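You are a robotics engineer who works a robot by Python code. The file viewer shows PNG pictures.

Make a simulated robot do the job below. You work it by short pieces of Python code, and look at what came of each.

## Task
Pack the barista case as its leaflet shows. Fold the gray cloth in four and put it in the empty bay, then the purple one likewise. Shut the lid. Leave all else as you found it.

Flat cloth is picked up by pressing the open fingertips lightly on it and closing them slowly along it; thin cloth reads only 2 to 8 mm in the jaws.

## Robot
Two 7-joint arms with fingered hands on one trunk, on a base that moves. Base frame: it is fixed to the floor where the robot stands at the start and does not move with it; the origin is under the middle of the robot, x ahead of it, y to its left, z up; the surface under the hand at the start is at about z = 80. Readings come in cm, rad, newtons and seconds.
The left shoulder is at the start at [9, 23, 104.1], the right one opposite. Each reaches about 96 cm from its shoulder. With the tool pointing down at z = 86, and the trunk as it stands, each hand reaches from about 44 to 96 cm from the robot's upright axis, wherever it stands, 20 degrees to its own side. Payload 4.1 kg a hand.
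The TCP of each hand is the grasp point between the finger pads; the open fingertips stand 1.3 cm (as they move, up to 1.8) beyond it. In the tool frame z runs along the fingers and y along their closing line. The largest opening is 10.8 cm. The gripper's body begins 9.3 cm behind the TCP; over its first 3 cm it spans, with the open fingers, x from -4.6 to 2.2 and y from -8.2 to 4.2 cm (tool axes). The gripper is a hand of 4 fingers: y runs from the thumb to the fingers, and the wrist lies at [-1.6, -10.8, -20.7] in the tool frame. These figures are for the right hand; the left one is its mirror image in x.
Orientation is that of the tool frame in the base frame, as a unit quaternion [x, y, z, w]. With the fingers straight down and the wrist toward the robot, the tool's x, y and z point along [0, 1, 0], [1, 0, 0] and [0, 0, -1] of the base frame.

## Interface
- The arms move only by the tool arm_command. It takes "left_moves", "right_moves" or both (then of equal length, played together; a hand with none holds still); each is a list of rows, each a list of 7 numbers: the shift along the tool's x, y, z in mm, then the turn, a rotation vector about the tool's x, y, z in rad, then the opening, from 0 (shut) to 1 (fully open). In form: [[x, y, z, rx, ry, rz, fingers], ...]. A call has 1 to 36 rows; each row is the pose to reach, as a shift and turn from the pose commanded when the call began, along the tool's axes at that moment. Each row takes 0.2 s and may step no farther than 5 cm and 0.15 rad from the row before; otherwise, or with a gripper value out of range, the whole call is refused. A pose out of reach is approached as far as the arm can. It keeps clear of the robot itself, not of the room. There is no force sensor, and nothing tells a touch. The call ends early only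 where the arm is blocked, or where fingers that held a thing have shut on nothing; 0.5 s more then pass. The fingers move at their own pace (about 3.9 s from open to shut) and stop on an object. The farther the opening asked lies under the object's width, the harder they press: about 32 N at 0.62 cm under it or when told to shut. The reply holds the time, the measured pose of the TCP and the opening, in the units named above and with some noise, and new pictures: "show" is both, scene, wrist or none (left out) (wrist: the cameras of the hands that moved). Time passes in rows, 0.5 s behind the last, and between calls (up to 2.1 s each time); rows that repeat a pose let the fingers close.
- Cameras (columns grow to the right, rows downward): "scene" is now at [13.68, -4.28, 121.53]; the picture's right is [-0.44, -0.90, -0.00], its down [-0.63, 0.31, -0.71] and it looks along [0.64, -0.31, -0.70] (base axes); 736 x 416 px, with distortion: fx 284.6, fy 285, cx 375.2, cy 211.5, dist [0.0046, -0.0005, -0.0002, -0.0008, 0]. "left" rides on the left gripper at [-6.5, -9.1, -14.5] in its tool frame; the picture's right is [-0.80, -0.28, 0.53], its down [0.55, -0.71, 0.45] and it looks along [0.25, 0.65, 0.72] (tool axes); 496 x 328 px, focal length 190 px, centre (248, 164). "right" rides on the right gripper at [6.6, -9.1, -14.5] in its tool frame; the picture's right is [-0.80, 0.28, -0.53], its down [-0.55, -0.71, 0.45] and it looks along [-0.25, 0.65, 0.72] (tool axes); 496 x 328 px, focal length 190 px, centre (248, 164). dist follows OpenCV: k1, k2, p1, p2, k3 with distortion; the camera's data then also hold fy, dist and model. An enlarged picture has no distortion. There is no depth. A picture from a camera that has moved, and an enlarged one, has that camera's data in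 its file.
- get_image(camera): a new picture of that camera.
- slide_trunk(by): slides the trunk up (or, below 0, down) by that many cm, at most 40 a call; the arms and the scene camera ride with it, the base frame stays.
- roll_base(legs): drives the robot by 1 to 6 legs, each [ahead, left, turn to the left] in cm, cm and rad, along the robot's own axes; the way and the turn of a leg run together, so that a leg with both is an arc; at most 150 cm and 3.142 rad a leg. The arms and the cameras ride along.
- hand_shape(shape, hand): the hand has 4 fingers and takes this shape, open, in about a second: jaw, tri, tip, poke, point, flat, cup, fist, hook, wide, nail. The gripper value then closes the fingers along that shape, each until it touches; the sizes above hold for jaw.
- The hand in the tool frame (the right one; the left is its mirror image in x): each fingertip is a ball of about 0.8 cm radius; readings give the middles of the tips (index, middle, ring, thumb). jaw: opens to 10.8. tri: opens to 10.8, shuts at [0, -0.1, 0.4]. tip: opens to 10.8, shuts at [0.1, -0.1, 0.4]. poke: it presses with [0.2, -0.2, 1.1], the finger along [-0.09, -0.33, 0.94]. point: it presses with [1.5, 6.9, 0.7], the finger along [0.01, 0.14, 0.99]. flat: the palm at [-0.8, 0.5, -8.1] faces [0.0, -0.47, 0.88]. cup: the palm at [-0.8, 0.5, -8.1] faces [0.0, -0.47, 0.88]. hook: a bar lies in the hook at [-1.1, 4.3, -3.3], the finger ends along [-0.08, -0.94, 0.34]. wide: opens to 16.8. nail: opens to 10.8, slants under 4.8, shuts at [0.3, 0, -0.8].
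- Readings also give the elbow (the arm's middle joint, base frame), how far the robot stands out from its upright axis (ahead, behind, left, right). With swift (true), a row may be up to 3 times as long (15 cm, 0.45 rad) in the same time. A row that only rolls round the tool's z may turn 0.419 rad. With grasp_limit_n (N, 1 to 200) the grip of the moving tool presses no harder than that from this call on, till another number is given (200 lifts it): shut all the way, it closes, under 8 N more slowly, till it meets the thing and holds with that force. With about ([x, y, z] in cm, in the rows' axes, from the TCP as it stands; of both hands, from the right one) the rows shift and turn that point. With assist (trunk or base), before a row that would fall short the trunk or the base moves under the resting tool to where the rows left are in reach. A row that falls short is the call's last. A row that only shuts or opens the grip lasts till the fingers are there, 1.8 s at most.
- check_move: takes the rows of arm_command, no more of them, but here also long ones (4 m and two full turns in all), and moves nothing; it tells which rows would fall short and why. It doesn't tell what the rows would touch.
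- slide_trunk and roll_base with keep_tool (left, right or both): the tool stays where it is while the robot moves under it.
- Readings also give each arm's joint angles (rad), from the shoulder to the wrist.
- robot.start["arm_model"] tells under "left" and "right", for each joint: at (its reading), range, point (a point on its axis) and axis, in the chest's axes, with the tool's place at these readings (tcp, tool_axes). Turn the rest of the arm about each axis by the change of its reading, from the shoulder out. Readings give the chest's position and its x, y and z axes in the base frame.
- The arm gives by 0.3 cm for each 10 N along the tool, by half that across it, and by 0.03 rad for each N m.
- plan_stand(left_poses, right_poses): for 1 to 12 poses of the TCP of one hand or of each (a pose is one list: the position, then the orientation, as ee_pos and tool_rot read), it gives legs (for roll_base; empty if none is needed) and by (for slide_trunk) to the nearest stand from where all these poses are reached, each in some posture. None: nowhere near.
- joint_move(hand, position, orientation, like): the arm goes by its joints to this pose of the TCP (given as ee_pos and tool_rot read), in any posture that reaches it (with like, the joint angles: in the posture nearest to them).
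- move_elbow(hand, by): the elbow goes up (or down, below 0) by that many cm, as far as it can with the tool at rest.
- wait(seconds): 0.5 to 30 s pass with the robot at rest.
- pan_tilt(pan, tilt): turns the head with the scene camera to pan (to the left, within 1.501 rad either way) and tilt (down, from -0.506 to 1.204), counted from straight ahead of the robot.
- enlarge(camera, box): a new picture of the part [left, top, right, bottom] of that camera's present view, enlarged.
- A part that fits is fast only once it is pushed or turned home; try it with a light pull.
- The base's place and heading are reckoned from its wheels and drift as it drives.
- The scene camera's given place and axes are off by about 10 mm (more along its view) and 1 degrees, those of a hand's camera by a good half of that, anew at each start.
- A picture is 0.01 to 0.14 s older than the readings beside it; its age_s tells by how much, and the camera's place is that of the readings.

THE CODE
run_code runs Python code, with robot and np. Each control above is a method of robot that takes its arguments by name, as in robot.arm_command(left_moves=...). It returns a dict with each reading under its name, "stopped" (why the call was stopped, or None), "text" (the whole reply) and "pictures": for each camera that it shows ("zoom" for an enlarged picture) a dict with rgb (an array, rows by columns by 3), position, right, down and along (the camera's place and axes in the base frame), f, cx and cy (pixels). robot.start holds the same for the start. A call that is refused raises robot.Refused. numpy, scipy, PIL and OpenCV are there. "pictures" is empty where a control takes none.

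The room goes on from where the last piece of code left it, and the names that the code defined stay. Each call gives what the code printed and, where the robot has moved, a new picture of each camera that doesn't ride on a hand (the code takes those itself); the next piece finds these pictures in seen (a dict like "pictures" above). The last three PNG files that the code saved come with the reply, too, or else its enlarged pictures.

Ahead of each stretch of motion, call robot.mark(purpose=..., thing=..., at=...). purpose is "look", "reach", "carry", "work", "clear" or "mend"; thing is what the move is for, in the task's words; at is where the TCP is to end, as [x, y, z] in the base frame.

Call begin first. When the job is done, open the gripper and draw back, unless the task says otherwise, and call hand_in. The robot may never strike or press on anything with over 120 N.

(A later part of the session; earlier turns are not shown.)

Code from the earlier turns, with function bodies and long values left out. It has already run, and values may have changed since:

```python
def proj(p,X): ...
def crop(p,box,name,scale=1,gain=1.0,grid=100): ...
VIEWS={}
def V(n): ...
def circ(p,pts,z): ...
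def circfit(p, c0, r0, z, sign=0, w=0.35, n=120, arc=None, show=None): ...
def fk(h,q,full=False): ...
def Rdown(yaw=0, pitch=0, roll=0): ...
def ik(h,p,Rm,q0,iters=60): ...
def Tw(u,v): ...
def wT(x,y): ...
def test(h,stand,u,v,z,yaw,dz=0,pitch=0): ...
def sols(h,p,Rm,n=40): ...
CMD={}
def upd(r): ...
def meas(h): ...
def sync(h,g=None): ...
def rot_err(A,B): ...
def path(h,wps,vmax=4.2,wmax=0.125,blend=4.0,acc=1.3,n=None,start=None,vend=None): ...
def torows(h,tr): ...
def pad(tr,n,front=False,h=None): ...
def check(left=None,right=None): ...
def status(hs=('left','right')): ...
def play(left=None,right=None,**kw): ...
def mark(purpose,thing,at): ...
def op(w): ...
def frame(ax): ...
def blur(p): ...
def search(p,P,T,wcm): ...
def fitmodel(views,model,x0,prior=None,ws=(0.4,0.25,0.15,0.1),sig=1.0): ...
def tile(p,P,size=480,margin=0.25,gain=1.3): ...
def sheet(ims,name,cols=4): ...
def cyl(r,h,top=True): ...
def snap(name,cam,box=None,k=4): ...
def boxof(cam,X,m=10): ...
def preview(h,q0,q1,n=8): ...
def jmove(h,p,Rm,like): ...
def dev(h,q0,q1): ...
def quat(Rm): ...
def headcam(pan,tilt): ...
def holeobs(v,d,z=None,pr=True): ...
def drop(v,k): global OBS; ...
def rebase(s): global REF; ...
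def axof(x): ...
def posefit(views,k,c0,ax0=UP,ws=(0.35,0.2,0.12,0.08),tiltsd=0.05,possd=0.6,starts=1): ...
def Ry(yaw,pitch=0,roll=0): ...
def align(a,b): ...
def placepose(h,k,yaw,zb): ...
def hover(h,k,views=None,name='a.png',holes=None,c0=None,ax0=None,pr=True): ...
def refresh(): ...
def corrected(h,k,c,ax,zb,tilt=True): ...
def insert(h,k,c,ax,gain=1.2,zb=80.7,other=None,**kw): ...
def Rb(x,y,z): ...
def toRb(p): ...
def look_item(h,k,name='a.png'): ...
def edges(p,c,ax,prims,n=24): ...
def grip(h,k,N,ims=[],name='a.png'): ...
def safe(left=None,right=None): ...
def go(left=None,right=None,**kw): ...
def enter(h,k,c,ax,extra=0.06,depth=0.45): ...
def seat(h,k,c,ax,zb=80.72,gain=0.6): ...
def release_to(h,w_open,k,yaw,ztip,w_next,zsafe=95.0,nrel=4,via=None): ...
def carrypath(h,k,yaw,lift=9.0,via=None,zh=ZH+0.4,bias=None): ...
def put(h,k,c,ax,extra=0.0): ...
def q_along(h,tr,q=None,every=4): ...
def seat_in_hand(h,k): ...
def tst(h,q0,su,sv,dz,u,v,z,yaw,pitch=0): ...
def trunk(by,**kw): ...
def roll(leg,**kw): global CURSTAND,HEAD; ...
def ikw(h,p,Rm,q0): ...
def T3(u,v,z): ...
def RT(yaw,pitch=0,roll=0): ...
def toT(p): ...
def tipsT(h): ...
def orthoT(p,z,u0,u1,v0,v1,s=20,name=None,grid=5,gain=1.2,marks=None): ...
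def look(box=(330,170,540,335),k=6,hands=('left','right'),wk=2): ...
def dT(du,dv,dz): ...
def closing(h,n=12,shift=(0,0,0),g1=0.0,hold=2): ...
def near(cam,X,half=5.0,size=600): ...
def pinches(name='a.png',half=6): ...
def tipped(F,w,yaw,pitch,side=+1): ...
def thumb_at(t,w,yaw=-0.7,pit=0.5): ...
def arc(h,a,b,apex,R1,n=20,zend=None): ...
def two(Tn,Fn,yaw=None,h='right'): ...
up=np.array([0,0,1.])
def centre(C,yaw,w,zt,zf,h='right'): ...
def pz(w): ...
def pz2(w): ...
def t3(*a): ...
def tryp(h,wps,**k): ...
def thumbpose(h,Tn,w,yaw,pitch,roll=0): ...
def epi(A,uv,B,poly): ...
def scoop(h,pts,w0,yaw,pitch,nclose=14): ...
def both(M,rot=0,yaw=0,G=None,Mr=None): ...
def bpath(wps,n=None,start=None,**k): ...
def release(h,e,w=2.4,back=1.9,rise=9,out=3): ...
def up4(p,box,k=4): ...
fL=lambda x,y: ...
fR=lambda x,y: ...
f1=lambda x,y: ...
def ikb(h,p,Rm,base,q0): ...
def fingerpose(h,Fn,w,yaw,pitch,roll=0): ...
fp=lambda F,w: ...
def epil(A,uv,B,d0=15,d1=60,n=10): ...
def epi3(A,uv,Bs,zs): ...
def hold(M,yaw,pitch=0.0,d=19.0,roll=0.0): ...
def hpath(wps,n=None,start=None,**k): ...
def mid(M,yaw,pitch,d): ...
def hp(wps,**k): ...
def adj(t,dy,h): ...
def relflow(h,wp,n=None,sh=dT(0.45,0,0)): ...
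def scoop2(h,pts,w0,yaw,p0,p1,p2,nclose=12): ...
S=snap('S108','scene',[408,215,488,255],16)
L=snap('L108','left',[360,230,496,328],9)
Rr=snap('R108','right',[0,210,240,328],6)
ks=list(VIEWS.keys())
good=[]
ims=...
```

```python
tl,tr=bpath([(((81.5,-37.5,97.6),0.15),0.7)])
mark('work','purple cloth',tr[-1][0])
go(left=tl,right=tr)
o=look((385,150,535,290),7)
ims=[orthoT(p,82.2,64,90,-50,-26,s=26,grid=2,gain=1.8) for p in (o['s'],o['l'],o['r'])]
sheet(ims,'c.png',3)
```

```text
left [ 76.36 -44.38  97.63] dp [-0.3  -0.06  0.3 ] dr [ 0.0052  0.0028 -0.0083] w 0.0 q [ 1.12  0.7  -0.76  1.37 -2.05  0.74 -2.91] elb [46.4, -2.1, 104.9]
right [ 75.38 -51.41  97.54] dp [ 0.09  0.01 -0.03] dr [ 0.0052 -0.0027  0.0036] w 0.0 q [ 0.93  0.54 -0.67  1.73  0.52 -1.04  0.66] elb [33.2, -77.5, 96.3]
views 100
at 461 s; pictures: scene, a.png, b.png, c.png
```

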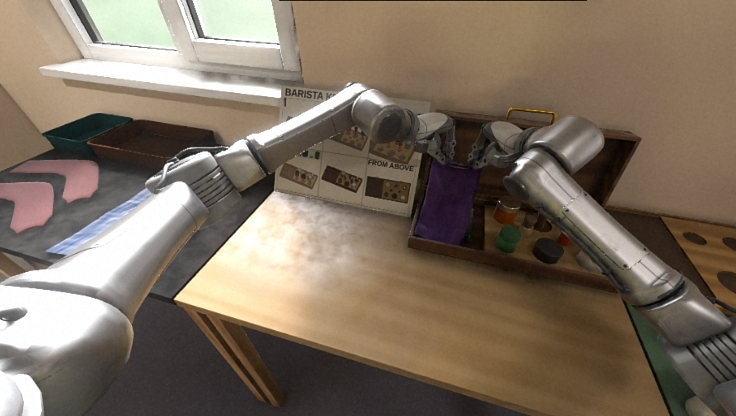

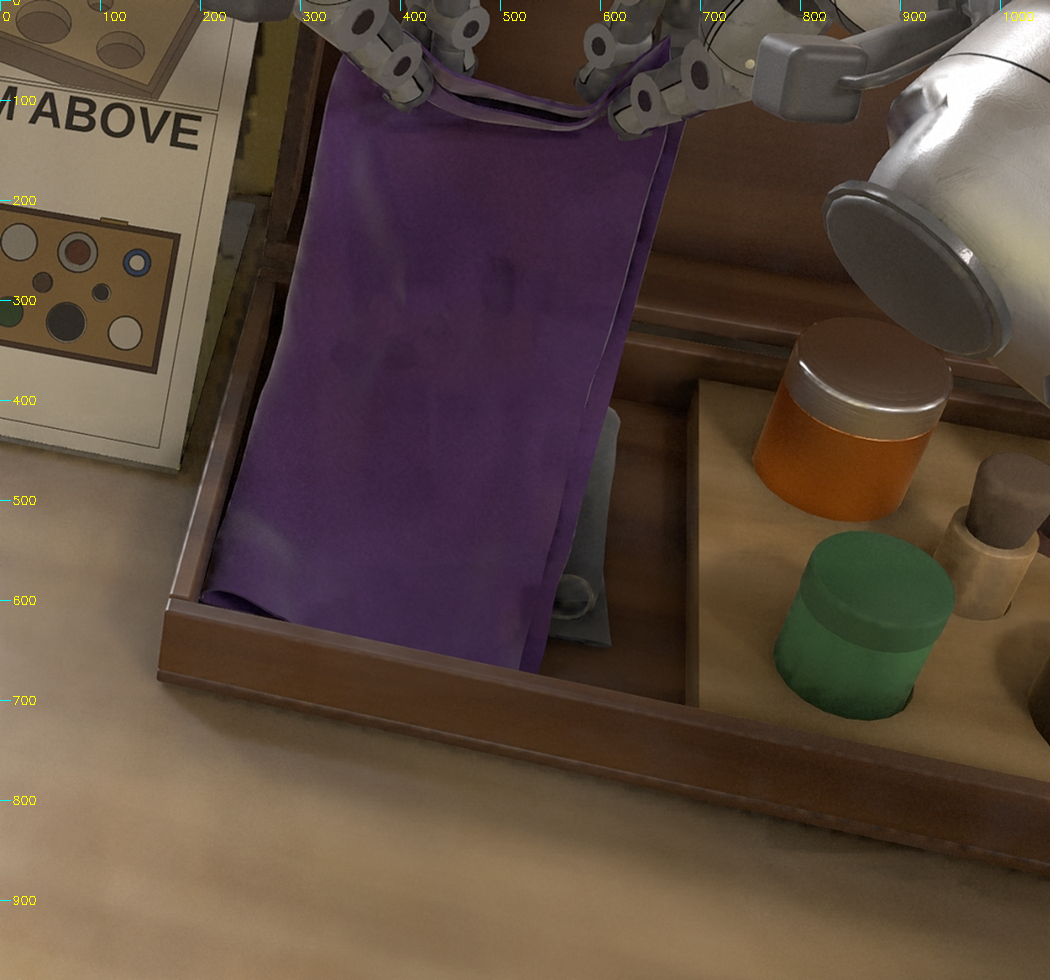

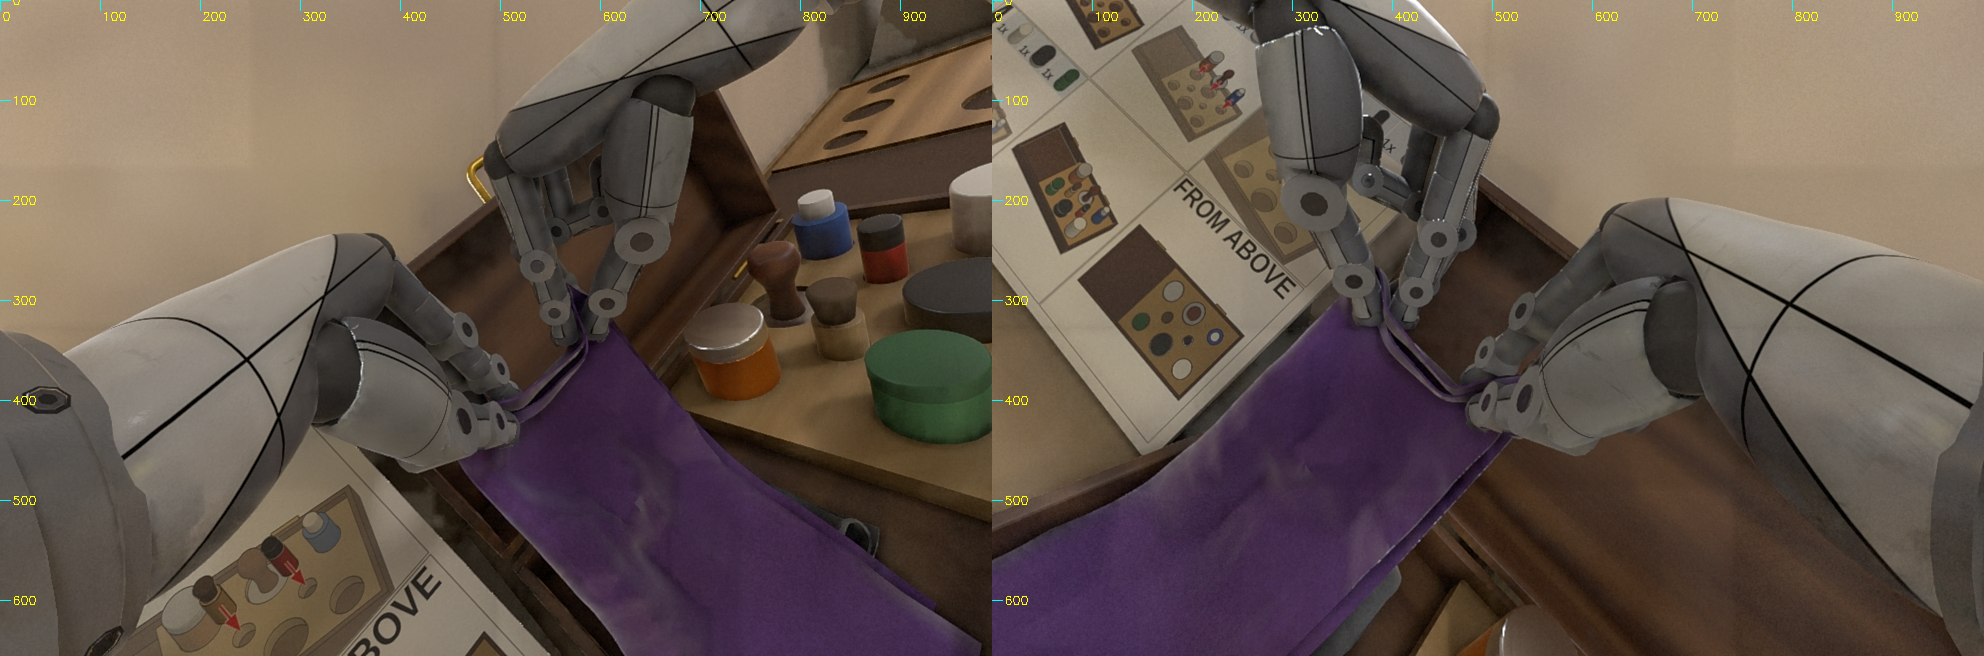

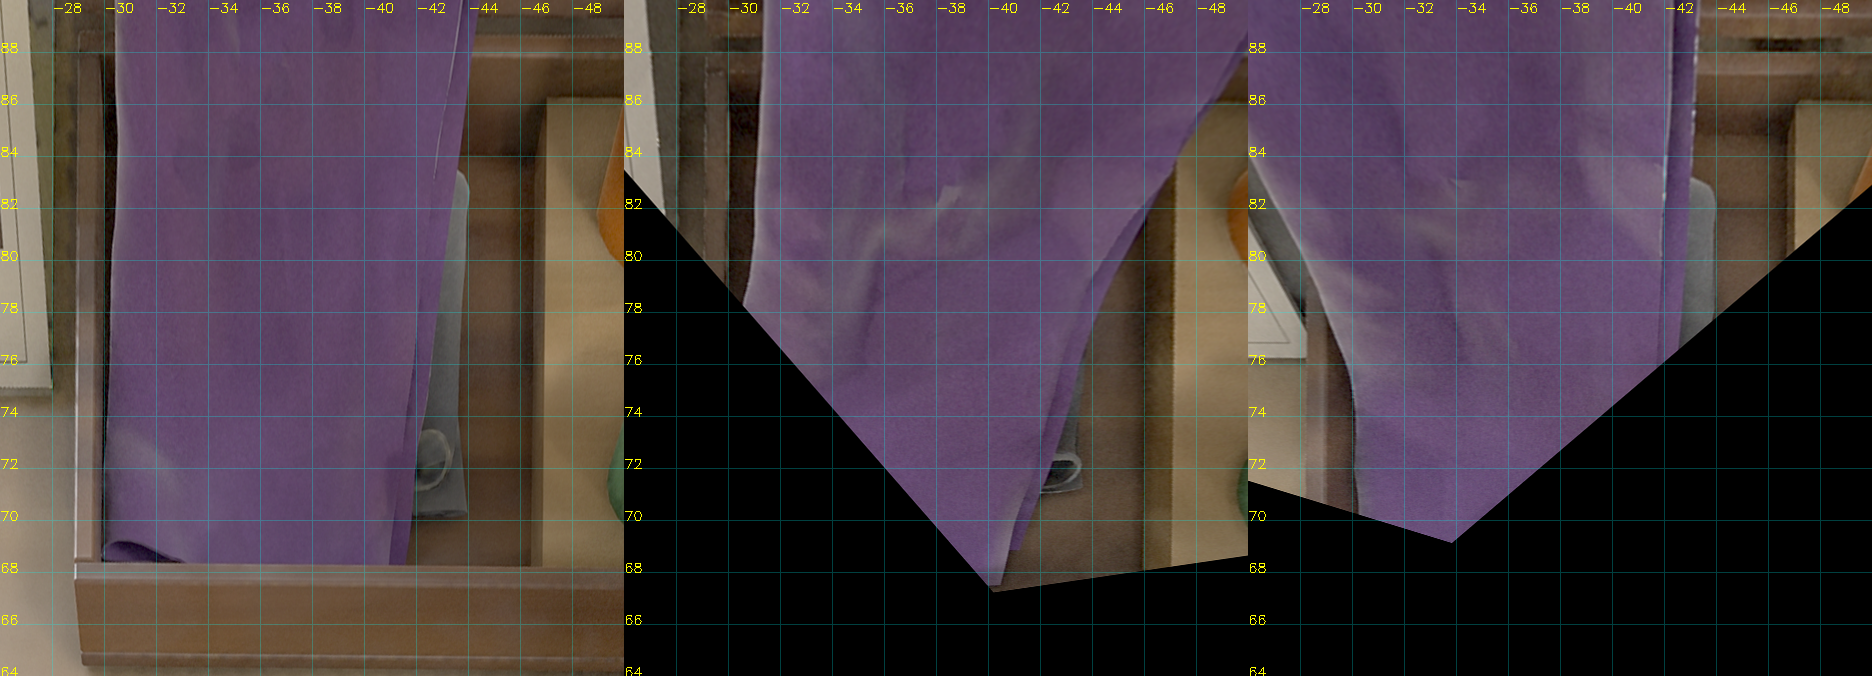

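```python
tl,tr=bpath([(((82.3,-38.3,98.7),0.15),0.6)])
mark('work','purple cloth',tr[-1][0])
go(left=tl,right=tr)
o=look((385,150,535,290),7)
ims=[orthoT(p,82.2,64,90,-50,-26,s=26,grid=2,gain=1.8) for p in (o['s'],o['l'],o['r'])]
sheet(ims,'c.png',3)
```

```text
left [ 77.05 -45.33  98.73] dp [-0.3  -0.11  0.3 ] dr [ 0.0052  0.0028 -0.0083] w 0.0 q [ 1.15  0.68 -0.77  1.33 -2.03  0.74 -2.92] elb [46.9, -3.2, 105.7]
right [ 76.02 -52.43  98.68] dp [ 0.04 -0.12  0.01] dr [ 0.0052 -0.0027  0.0036] w 0.0 q [ 0.95  0.56 -0.66  1.72  0.55 -1.03  0.64] elb [33.5, -77.9, 97.3]
views 101
at 464 s; pictures: scene, a.png, b.png, c.png
```

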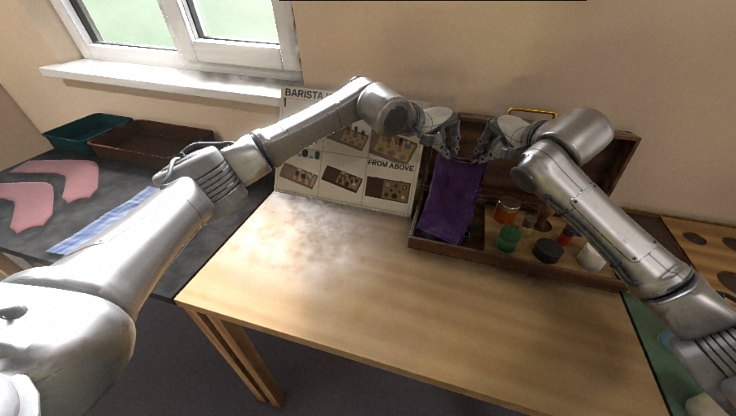

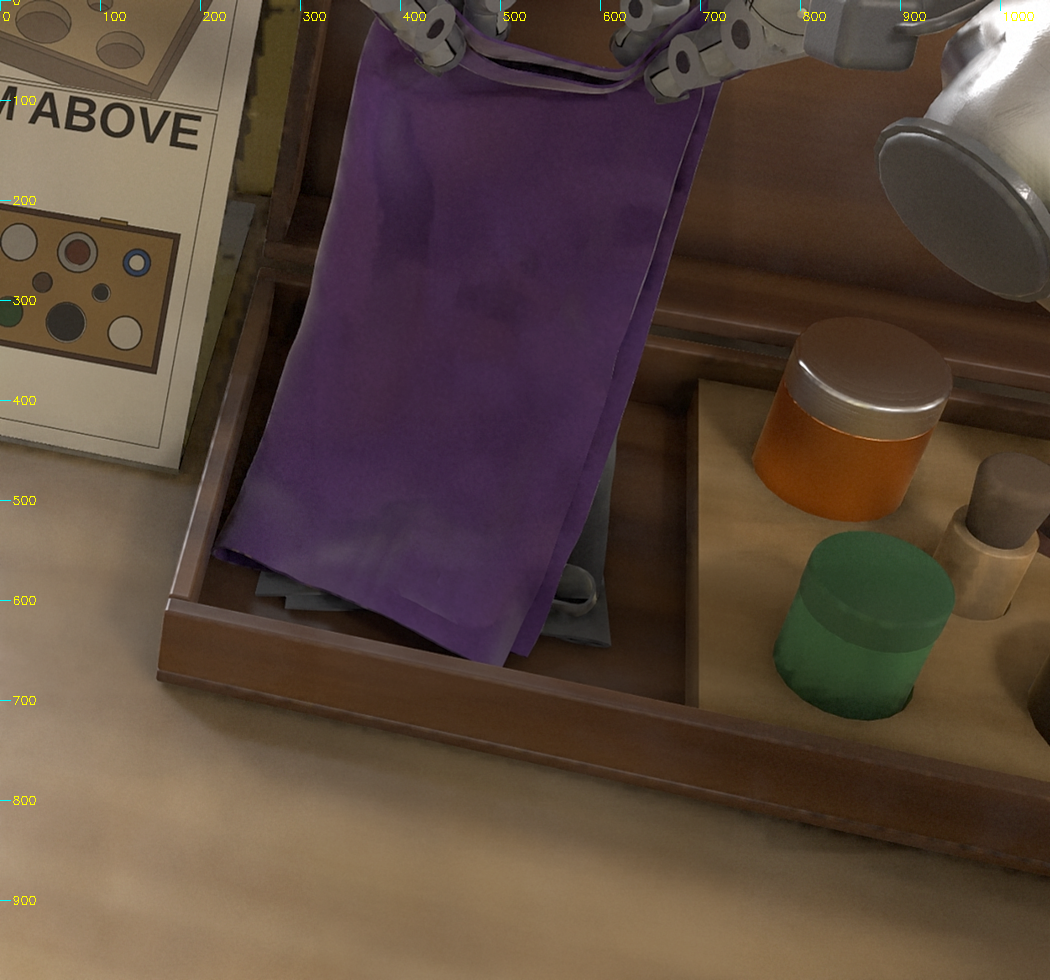

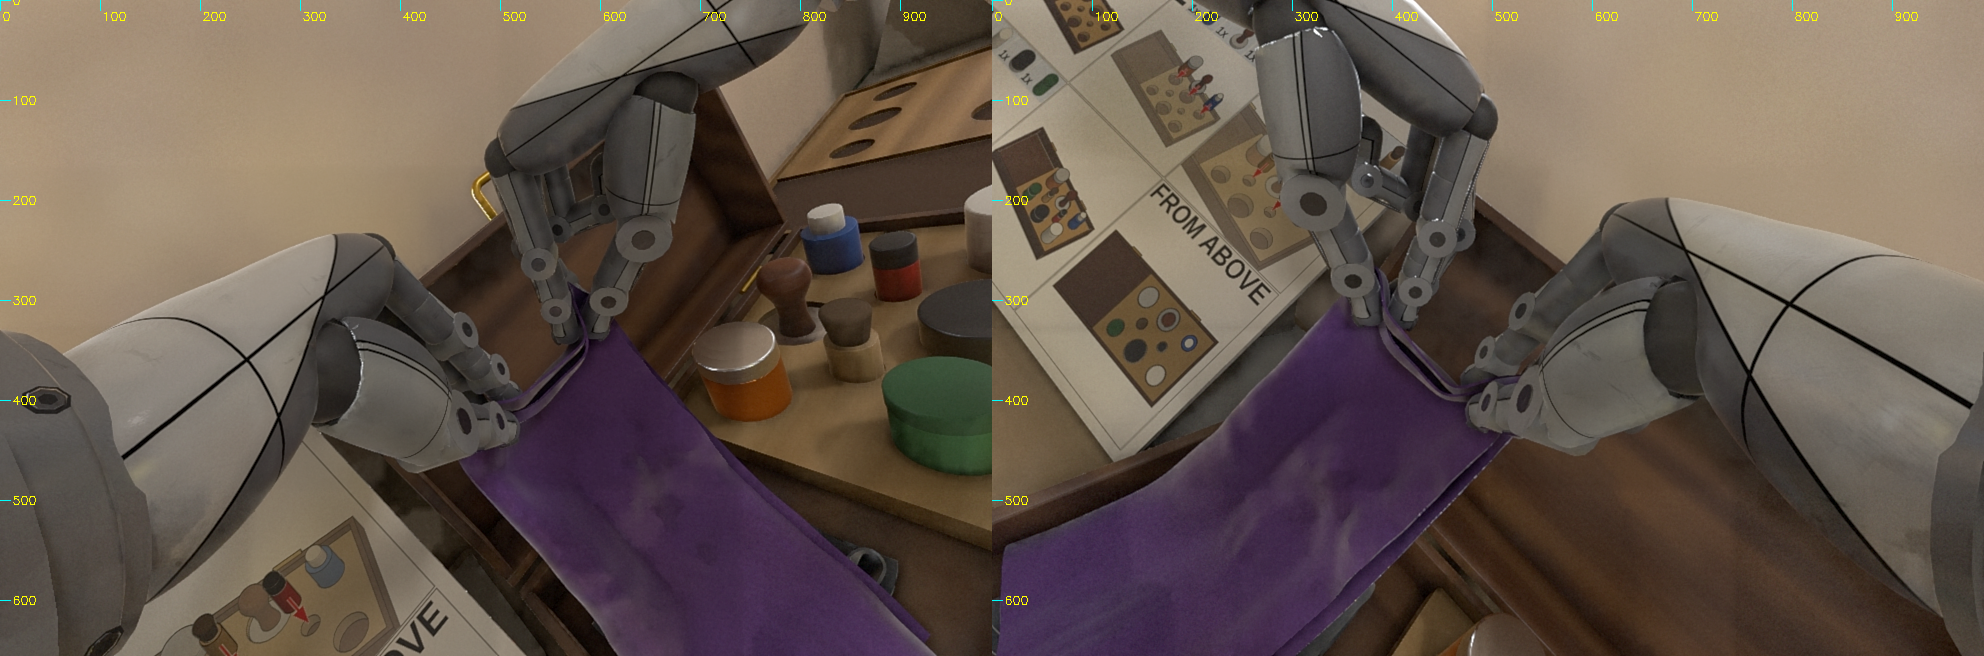

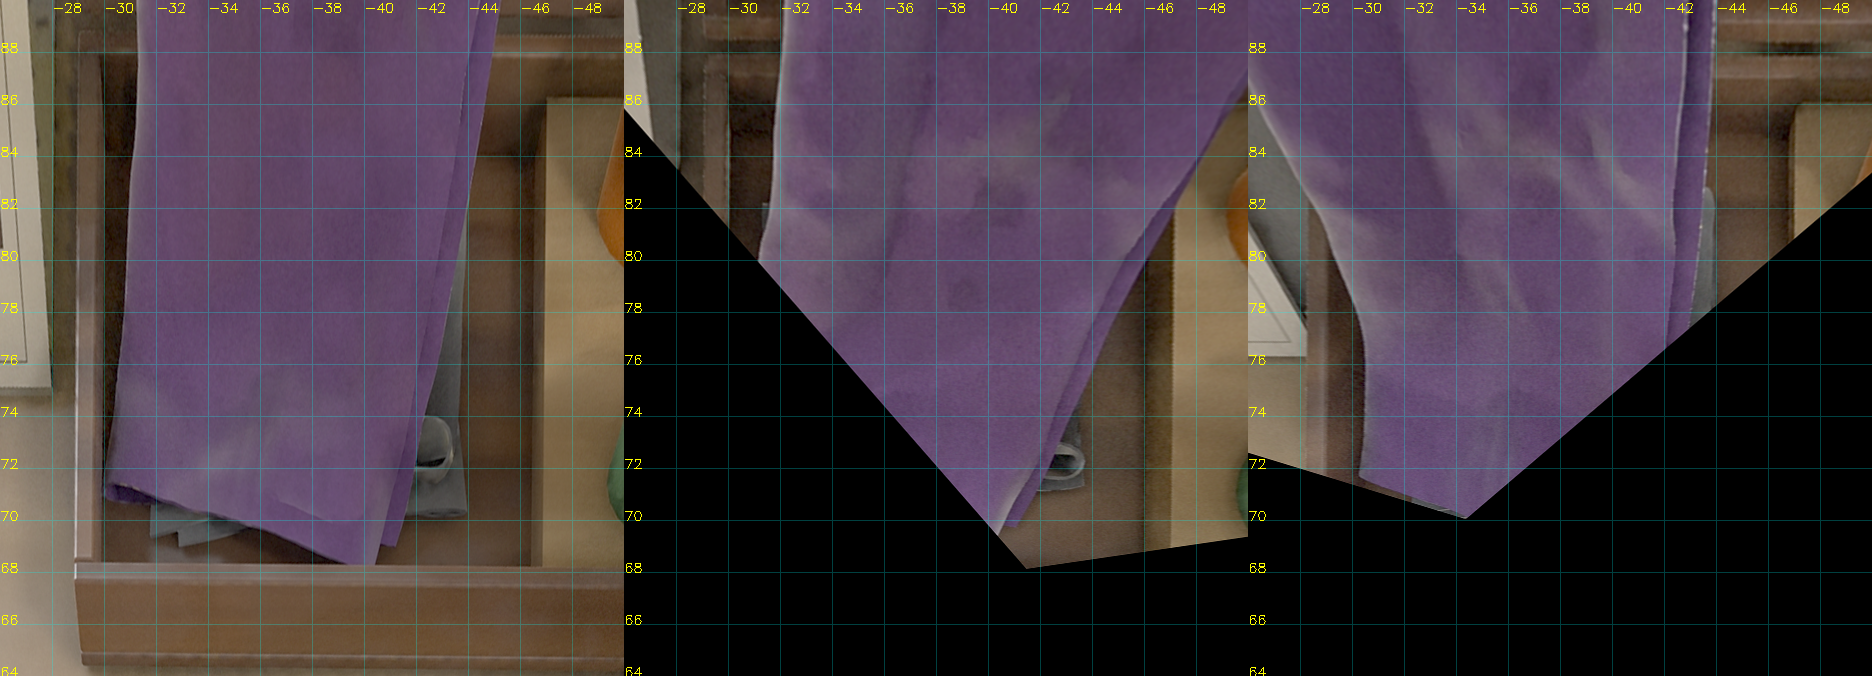

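```python
B=both((82.4,-37.3,98.8),0.15,0.1)
B['right']=(B['right'][0]+up*0.9+dT(0.2,0,0),)+B['right'][1:]
tr=path('right',[B['right']+(0.6,)]); tl=path('left',[B['left']+(0.6,)],n=len(tr)); tr=path('right',[B['right']+(0.6,)],n=len(tl))
mark('work','purple cloth',tr[-1][0])
go(left=tl,right=tr)
o=look((385,150,535,290),7)
ims=[orthoT(p,82.2,64,90,-50,-26,s=26,grid=2,gain=1.8) for p in (o['s'],o['l'],o['r'])]
sheet(ims,'c.png',3)
```

```text
left [ 76.95 -44.32  98.89] dp [-0.26 -0.12  0.36] dr [-0.0014  0.0025 -0.0081] w 0.0 q [ 1.15  0.7  -0.76  1.41 -2.2   0.8  -2.71] elb [46.7, -2.4, 105.9]
right [ 76.88 -51.53  99.58] dp [ 0.11 -0.12 -0.09] dr [ 0.0019 -0.0054 -0.0046] w 0.0 q [ 0.99  0.57 -0.67  1.67  0.68 -0.98  0.54] elb [34.3, -78.0, 99.0]
views 102
at 465 s; pictures: scene, a.png, b.png, c.png
```

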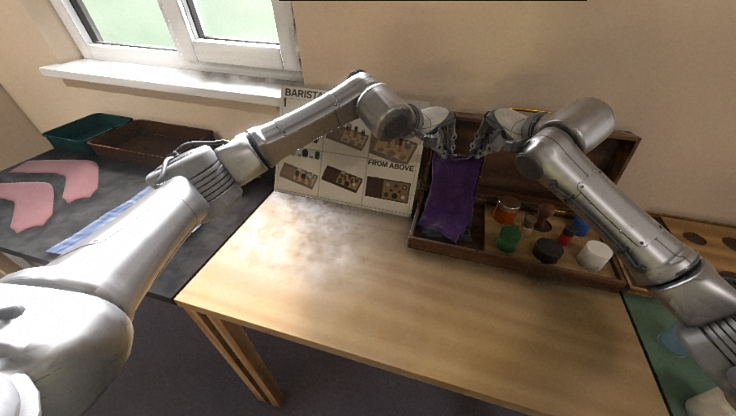

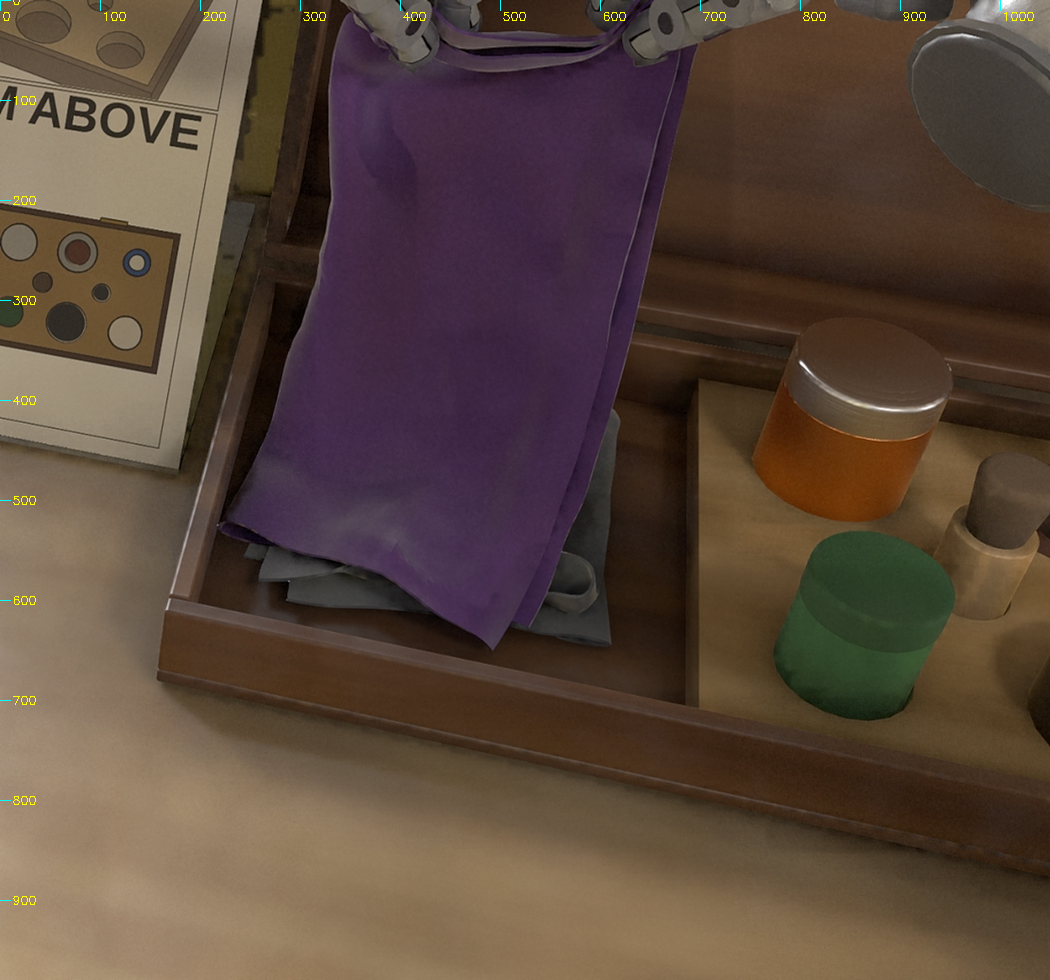

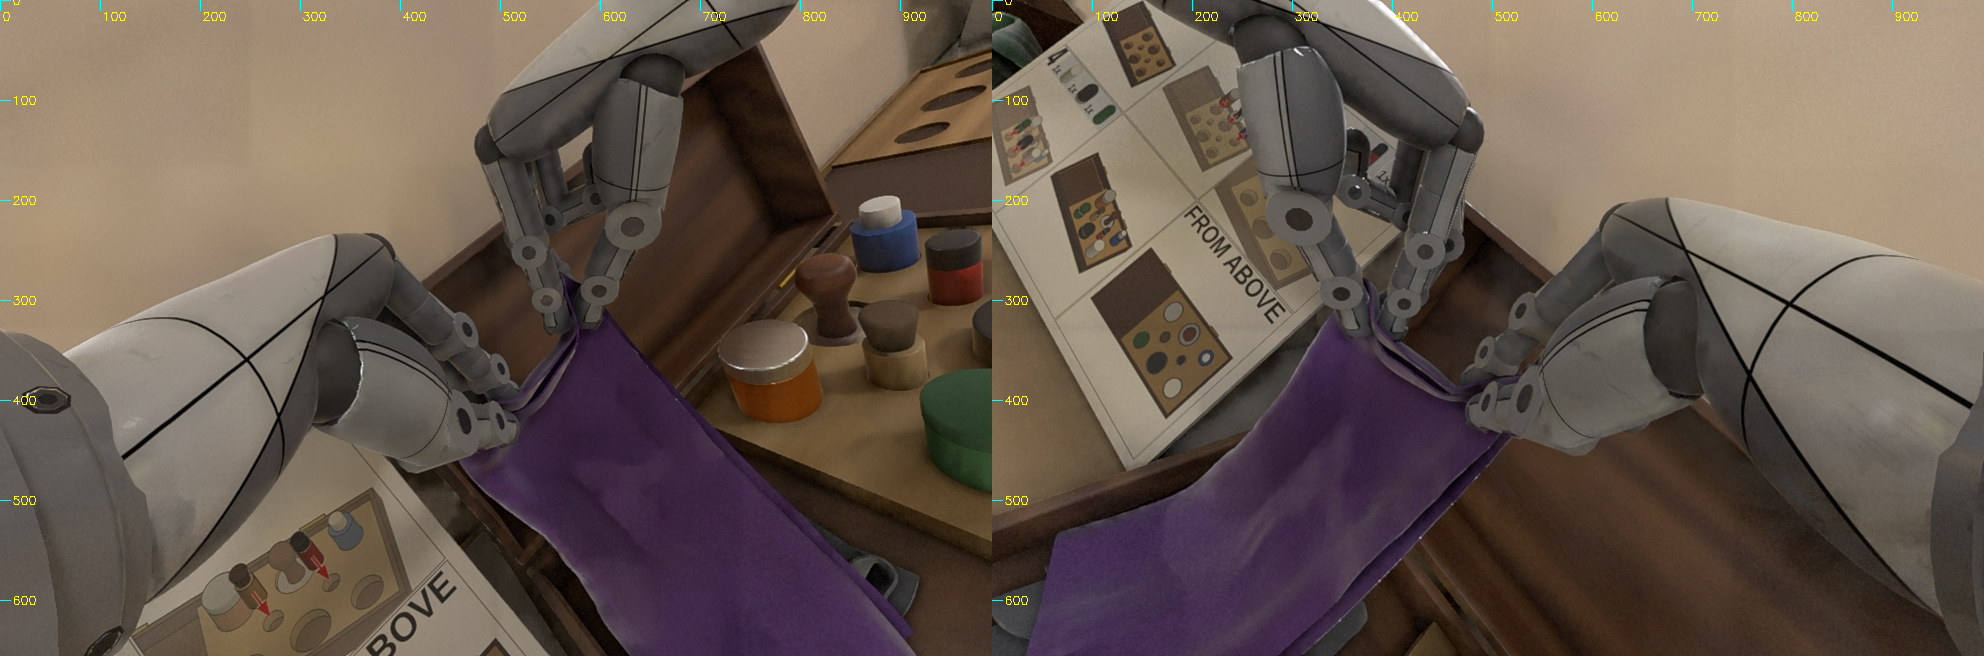

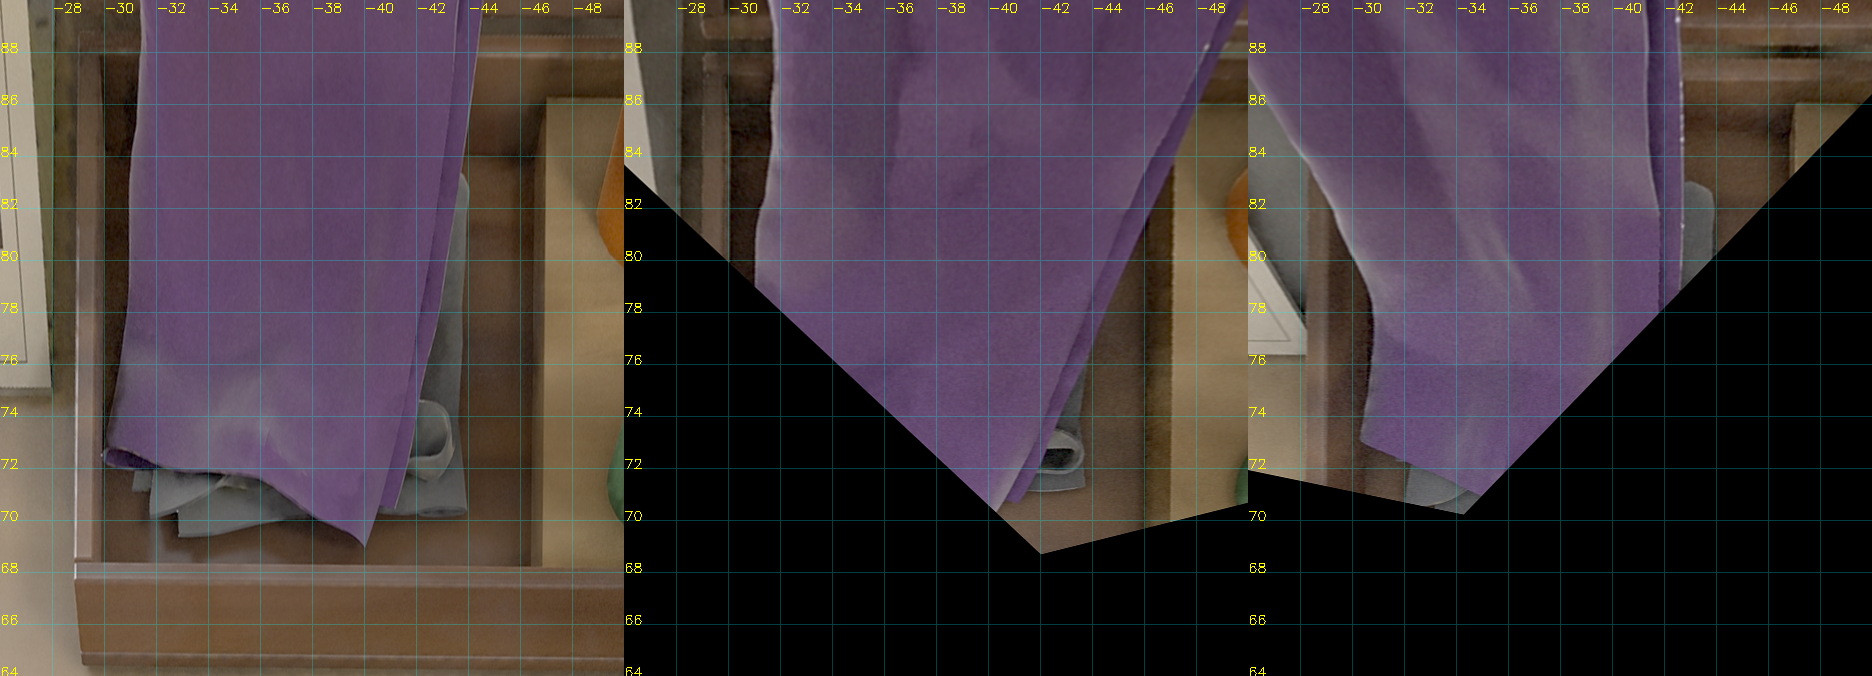

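```python
E=np.array([71.3,-35.5]); ya=-0.19; dd=np.array([np.cos(ya),np.sin(ya)])
def bo(s,z,rot,yp,yo=0.0):
    M=tuple(E+dd*s)+(z,); A=both(M,rot,yp); Bq=both(M,rot,yo)
    return {h:(A[h][0],Bq[h][1],0.0) for h in A}
W=[(bo(10.7,95.3,0.14,-0.12,0.0),1.2),(bo(8.8,91.8,0.15,-0.18,-0.03),1.3),(bo(4.6,87.9,0.2,-0.2,-0.05),1.3),(bo(2.4,85.7,0.22,-0.2,-0.05),1.0),(bo(1.3,84.3,0.24,-0.2,-0.05),0.7)]
f=lambda h,n: path(h,[b[h]+(v,) for b,v in W],n=n,blend=1.8)
n=max(len(f('left',None)),len(f('right',None))); tl,tr=f('left',n),f('right',n); print(n)
mark('work','purple cloth',tr[-1][0])
go(left=tl,right=tr)
print(tipsT('left'),tipsT('right'))
o=look((385,160,535,290),7)
ims=[orthoT(p,83,64,90,-50,-26,s=26,grid=2,gain=1.8) for p in (o['s'],o['l'],o['r'])]
sheet(ims,'c.png',3)
```

```text
18
left [ 68.48 -41.56  84.35] dp [-0.26  0.06  0.34] dr [ 0.002  -0.0018  0.    ] w 0.0 q [ 0.99  0.82 -1.01  1.56 -2.12  0.54 -2.71] elb [43.4, 3.3, 102.3]
right [ 66.11 -48.35  84.24] dp [ 0.15 -0.03 -0.05] dr [-0.002  -0.0034 -0.0044] w 0.0 q [ 0.63  0.47 -0.76  1.9   0.22 -1.09  0.8 ] elb [25.7, -76.1, 86.7]
[[ 73.1  -33.23  84.17]
 [ 74.07 -32.01  83.93]
 [ 72.51 -31.93  83.53]] [[ 72.07 -37.96  84.08]
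 [ 72.53 -40.5   83.77]
 [ 71.27 -39.38  83.59]]
views 103
at 469 s; pictures: scene, a.png, b.png, c.png
```

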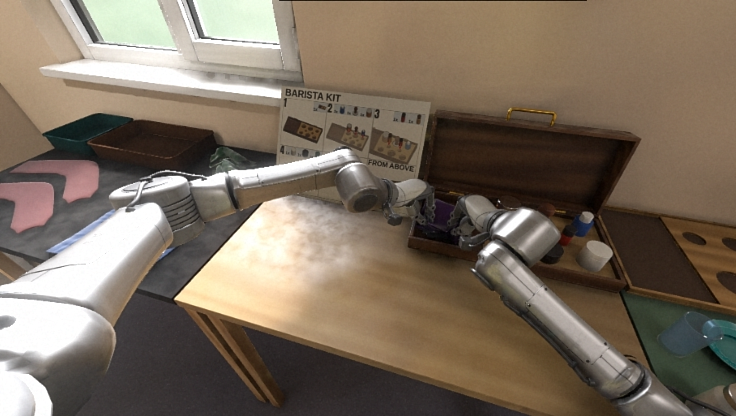

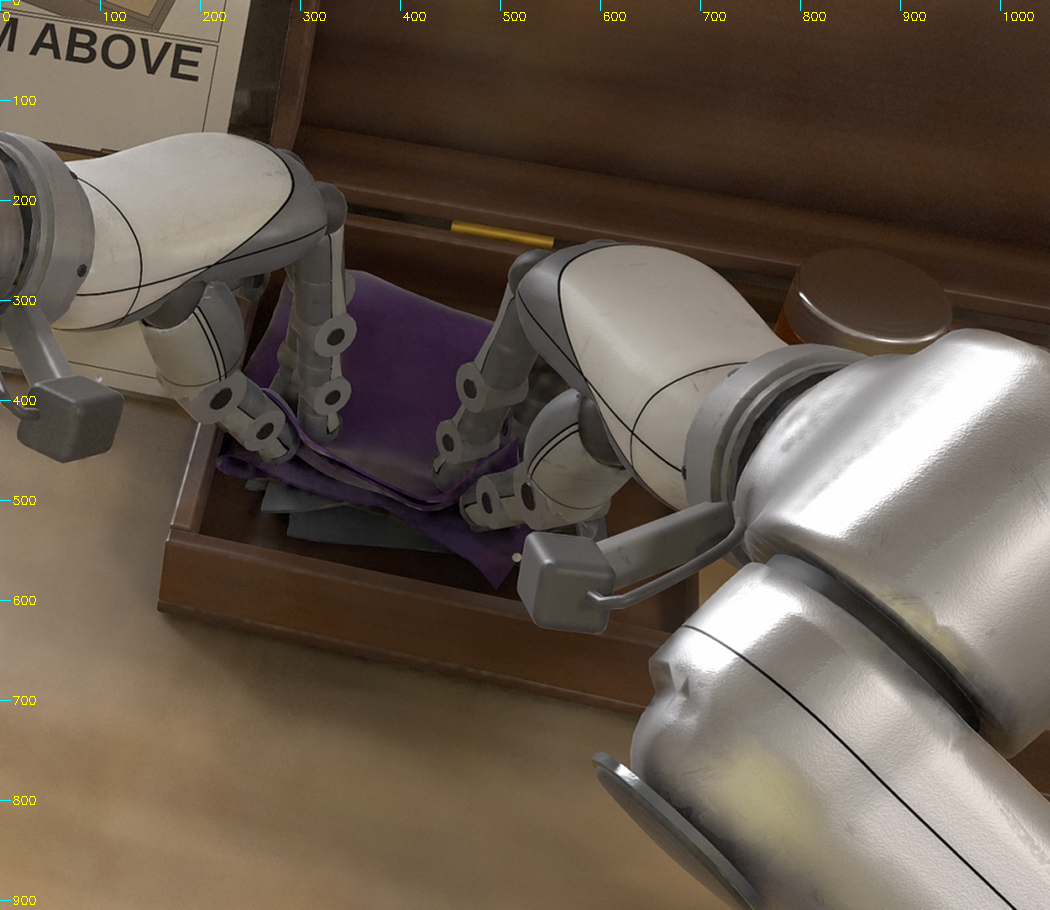

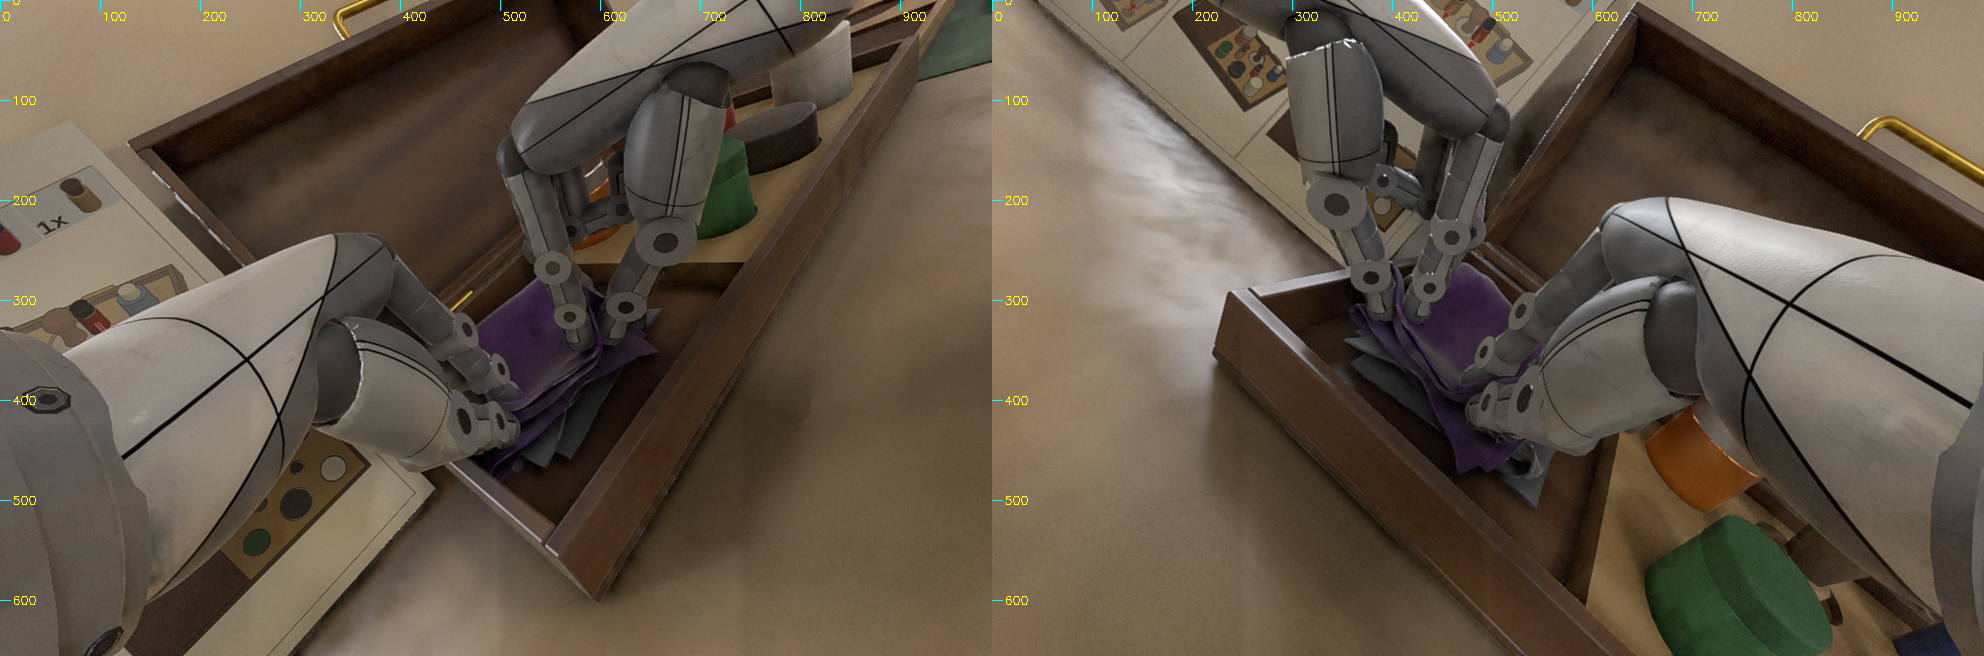

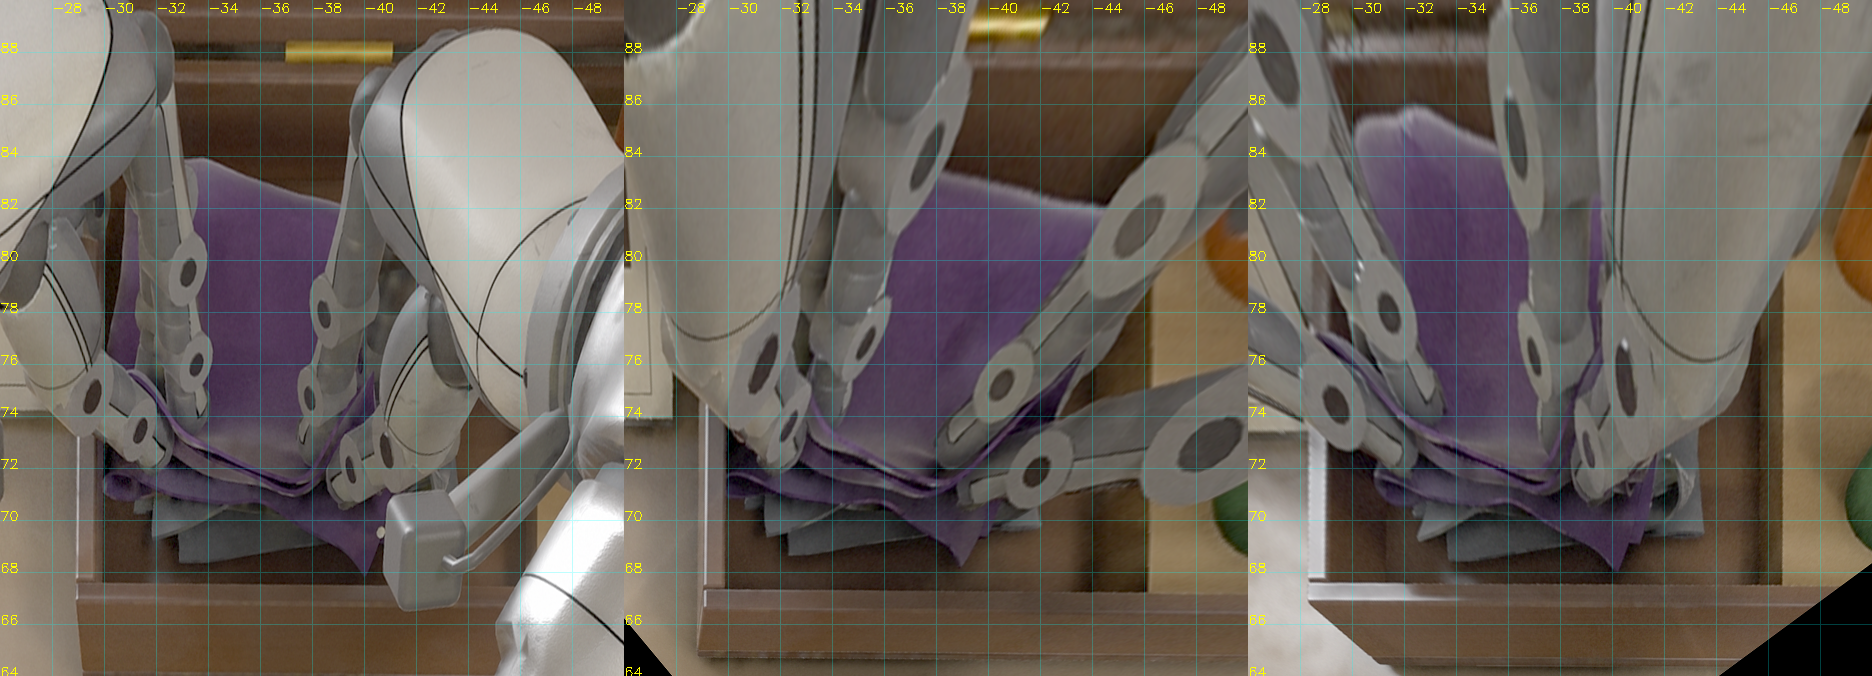

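```python
def rel2(h,back,tail,n=None,w=2.4):
    p,Rm,g=CMD[h]
    t=[(p+Rm[:,1]*(x/2),Rm,op(x)) for x in np.linspace(0.6,w,4)]; q=t[-1][0]; b=dT(*back,0)
    return t+path(h,[(q+b*1.9+up*0.55,None,None,0.6),(q+b*2.7+up*3.5,None,None,1.3)]+tail,start=t[-1],blend=1.0,n=n)
wl=[(T3(67,-28,94),None,op(3.4),2.4),(T3(58,-20,98),RT(-0.55,0.35),op(3.4),3.0)]
wr=[(T3(68.5,-42.5,93.5),None,op(3.4),2.4),(T3(69,-50,102),RT(0.25,0.45),op(4.0),3.0)]
tl=rel2('left',(-0.93,0.36),wl); tr=rel2('right',(-0.93,-0.36),wr,n=len(tl)-4)
print(len(tl),len(tr))
mark('clear','purple cloth',tr[-1][0])
go(left=tl,right=tr)
o=look((385,160,535,290),7)
ims=[orthoT(p,83,64,90,-50,-26,s=26,grid=2,gain=1.8) for p in (o['s'],o['l'],o['r'])]
sheet(ims,'c.png',3)
```

```text
20 20
left [ 54.68 -27.33  98.36] dp [-0.22  0.05  0.36] dr [ 0.     -0.003  -0.0043] w 3.33 q [ 0.99  1.35 -0.78  2.27 -2.14  0.88 -2.35] elb [34.1, 17.2, 114.3]
right [ 61.97 -58.63 101.94] dp [ 0.07 -0.07 -0.06] dr [-0.0009 -0.0074  0.0008] w 3.89 q [ 0.76  0.7  -0.56  2.25  0.37 -1.45  0.84] elb [27.1, -83.7, 94.6]
views 104
at 474 s; pictures: scene, a.png, b.png, c.png
```

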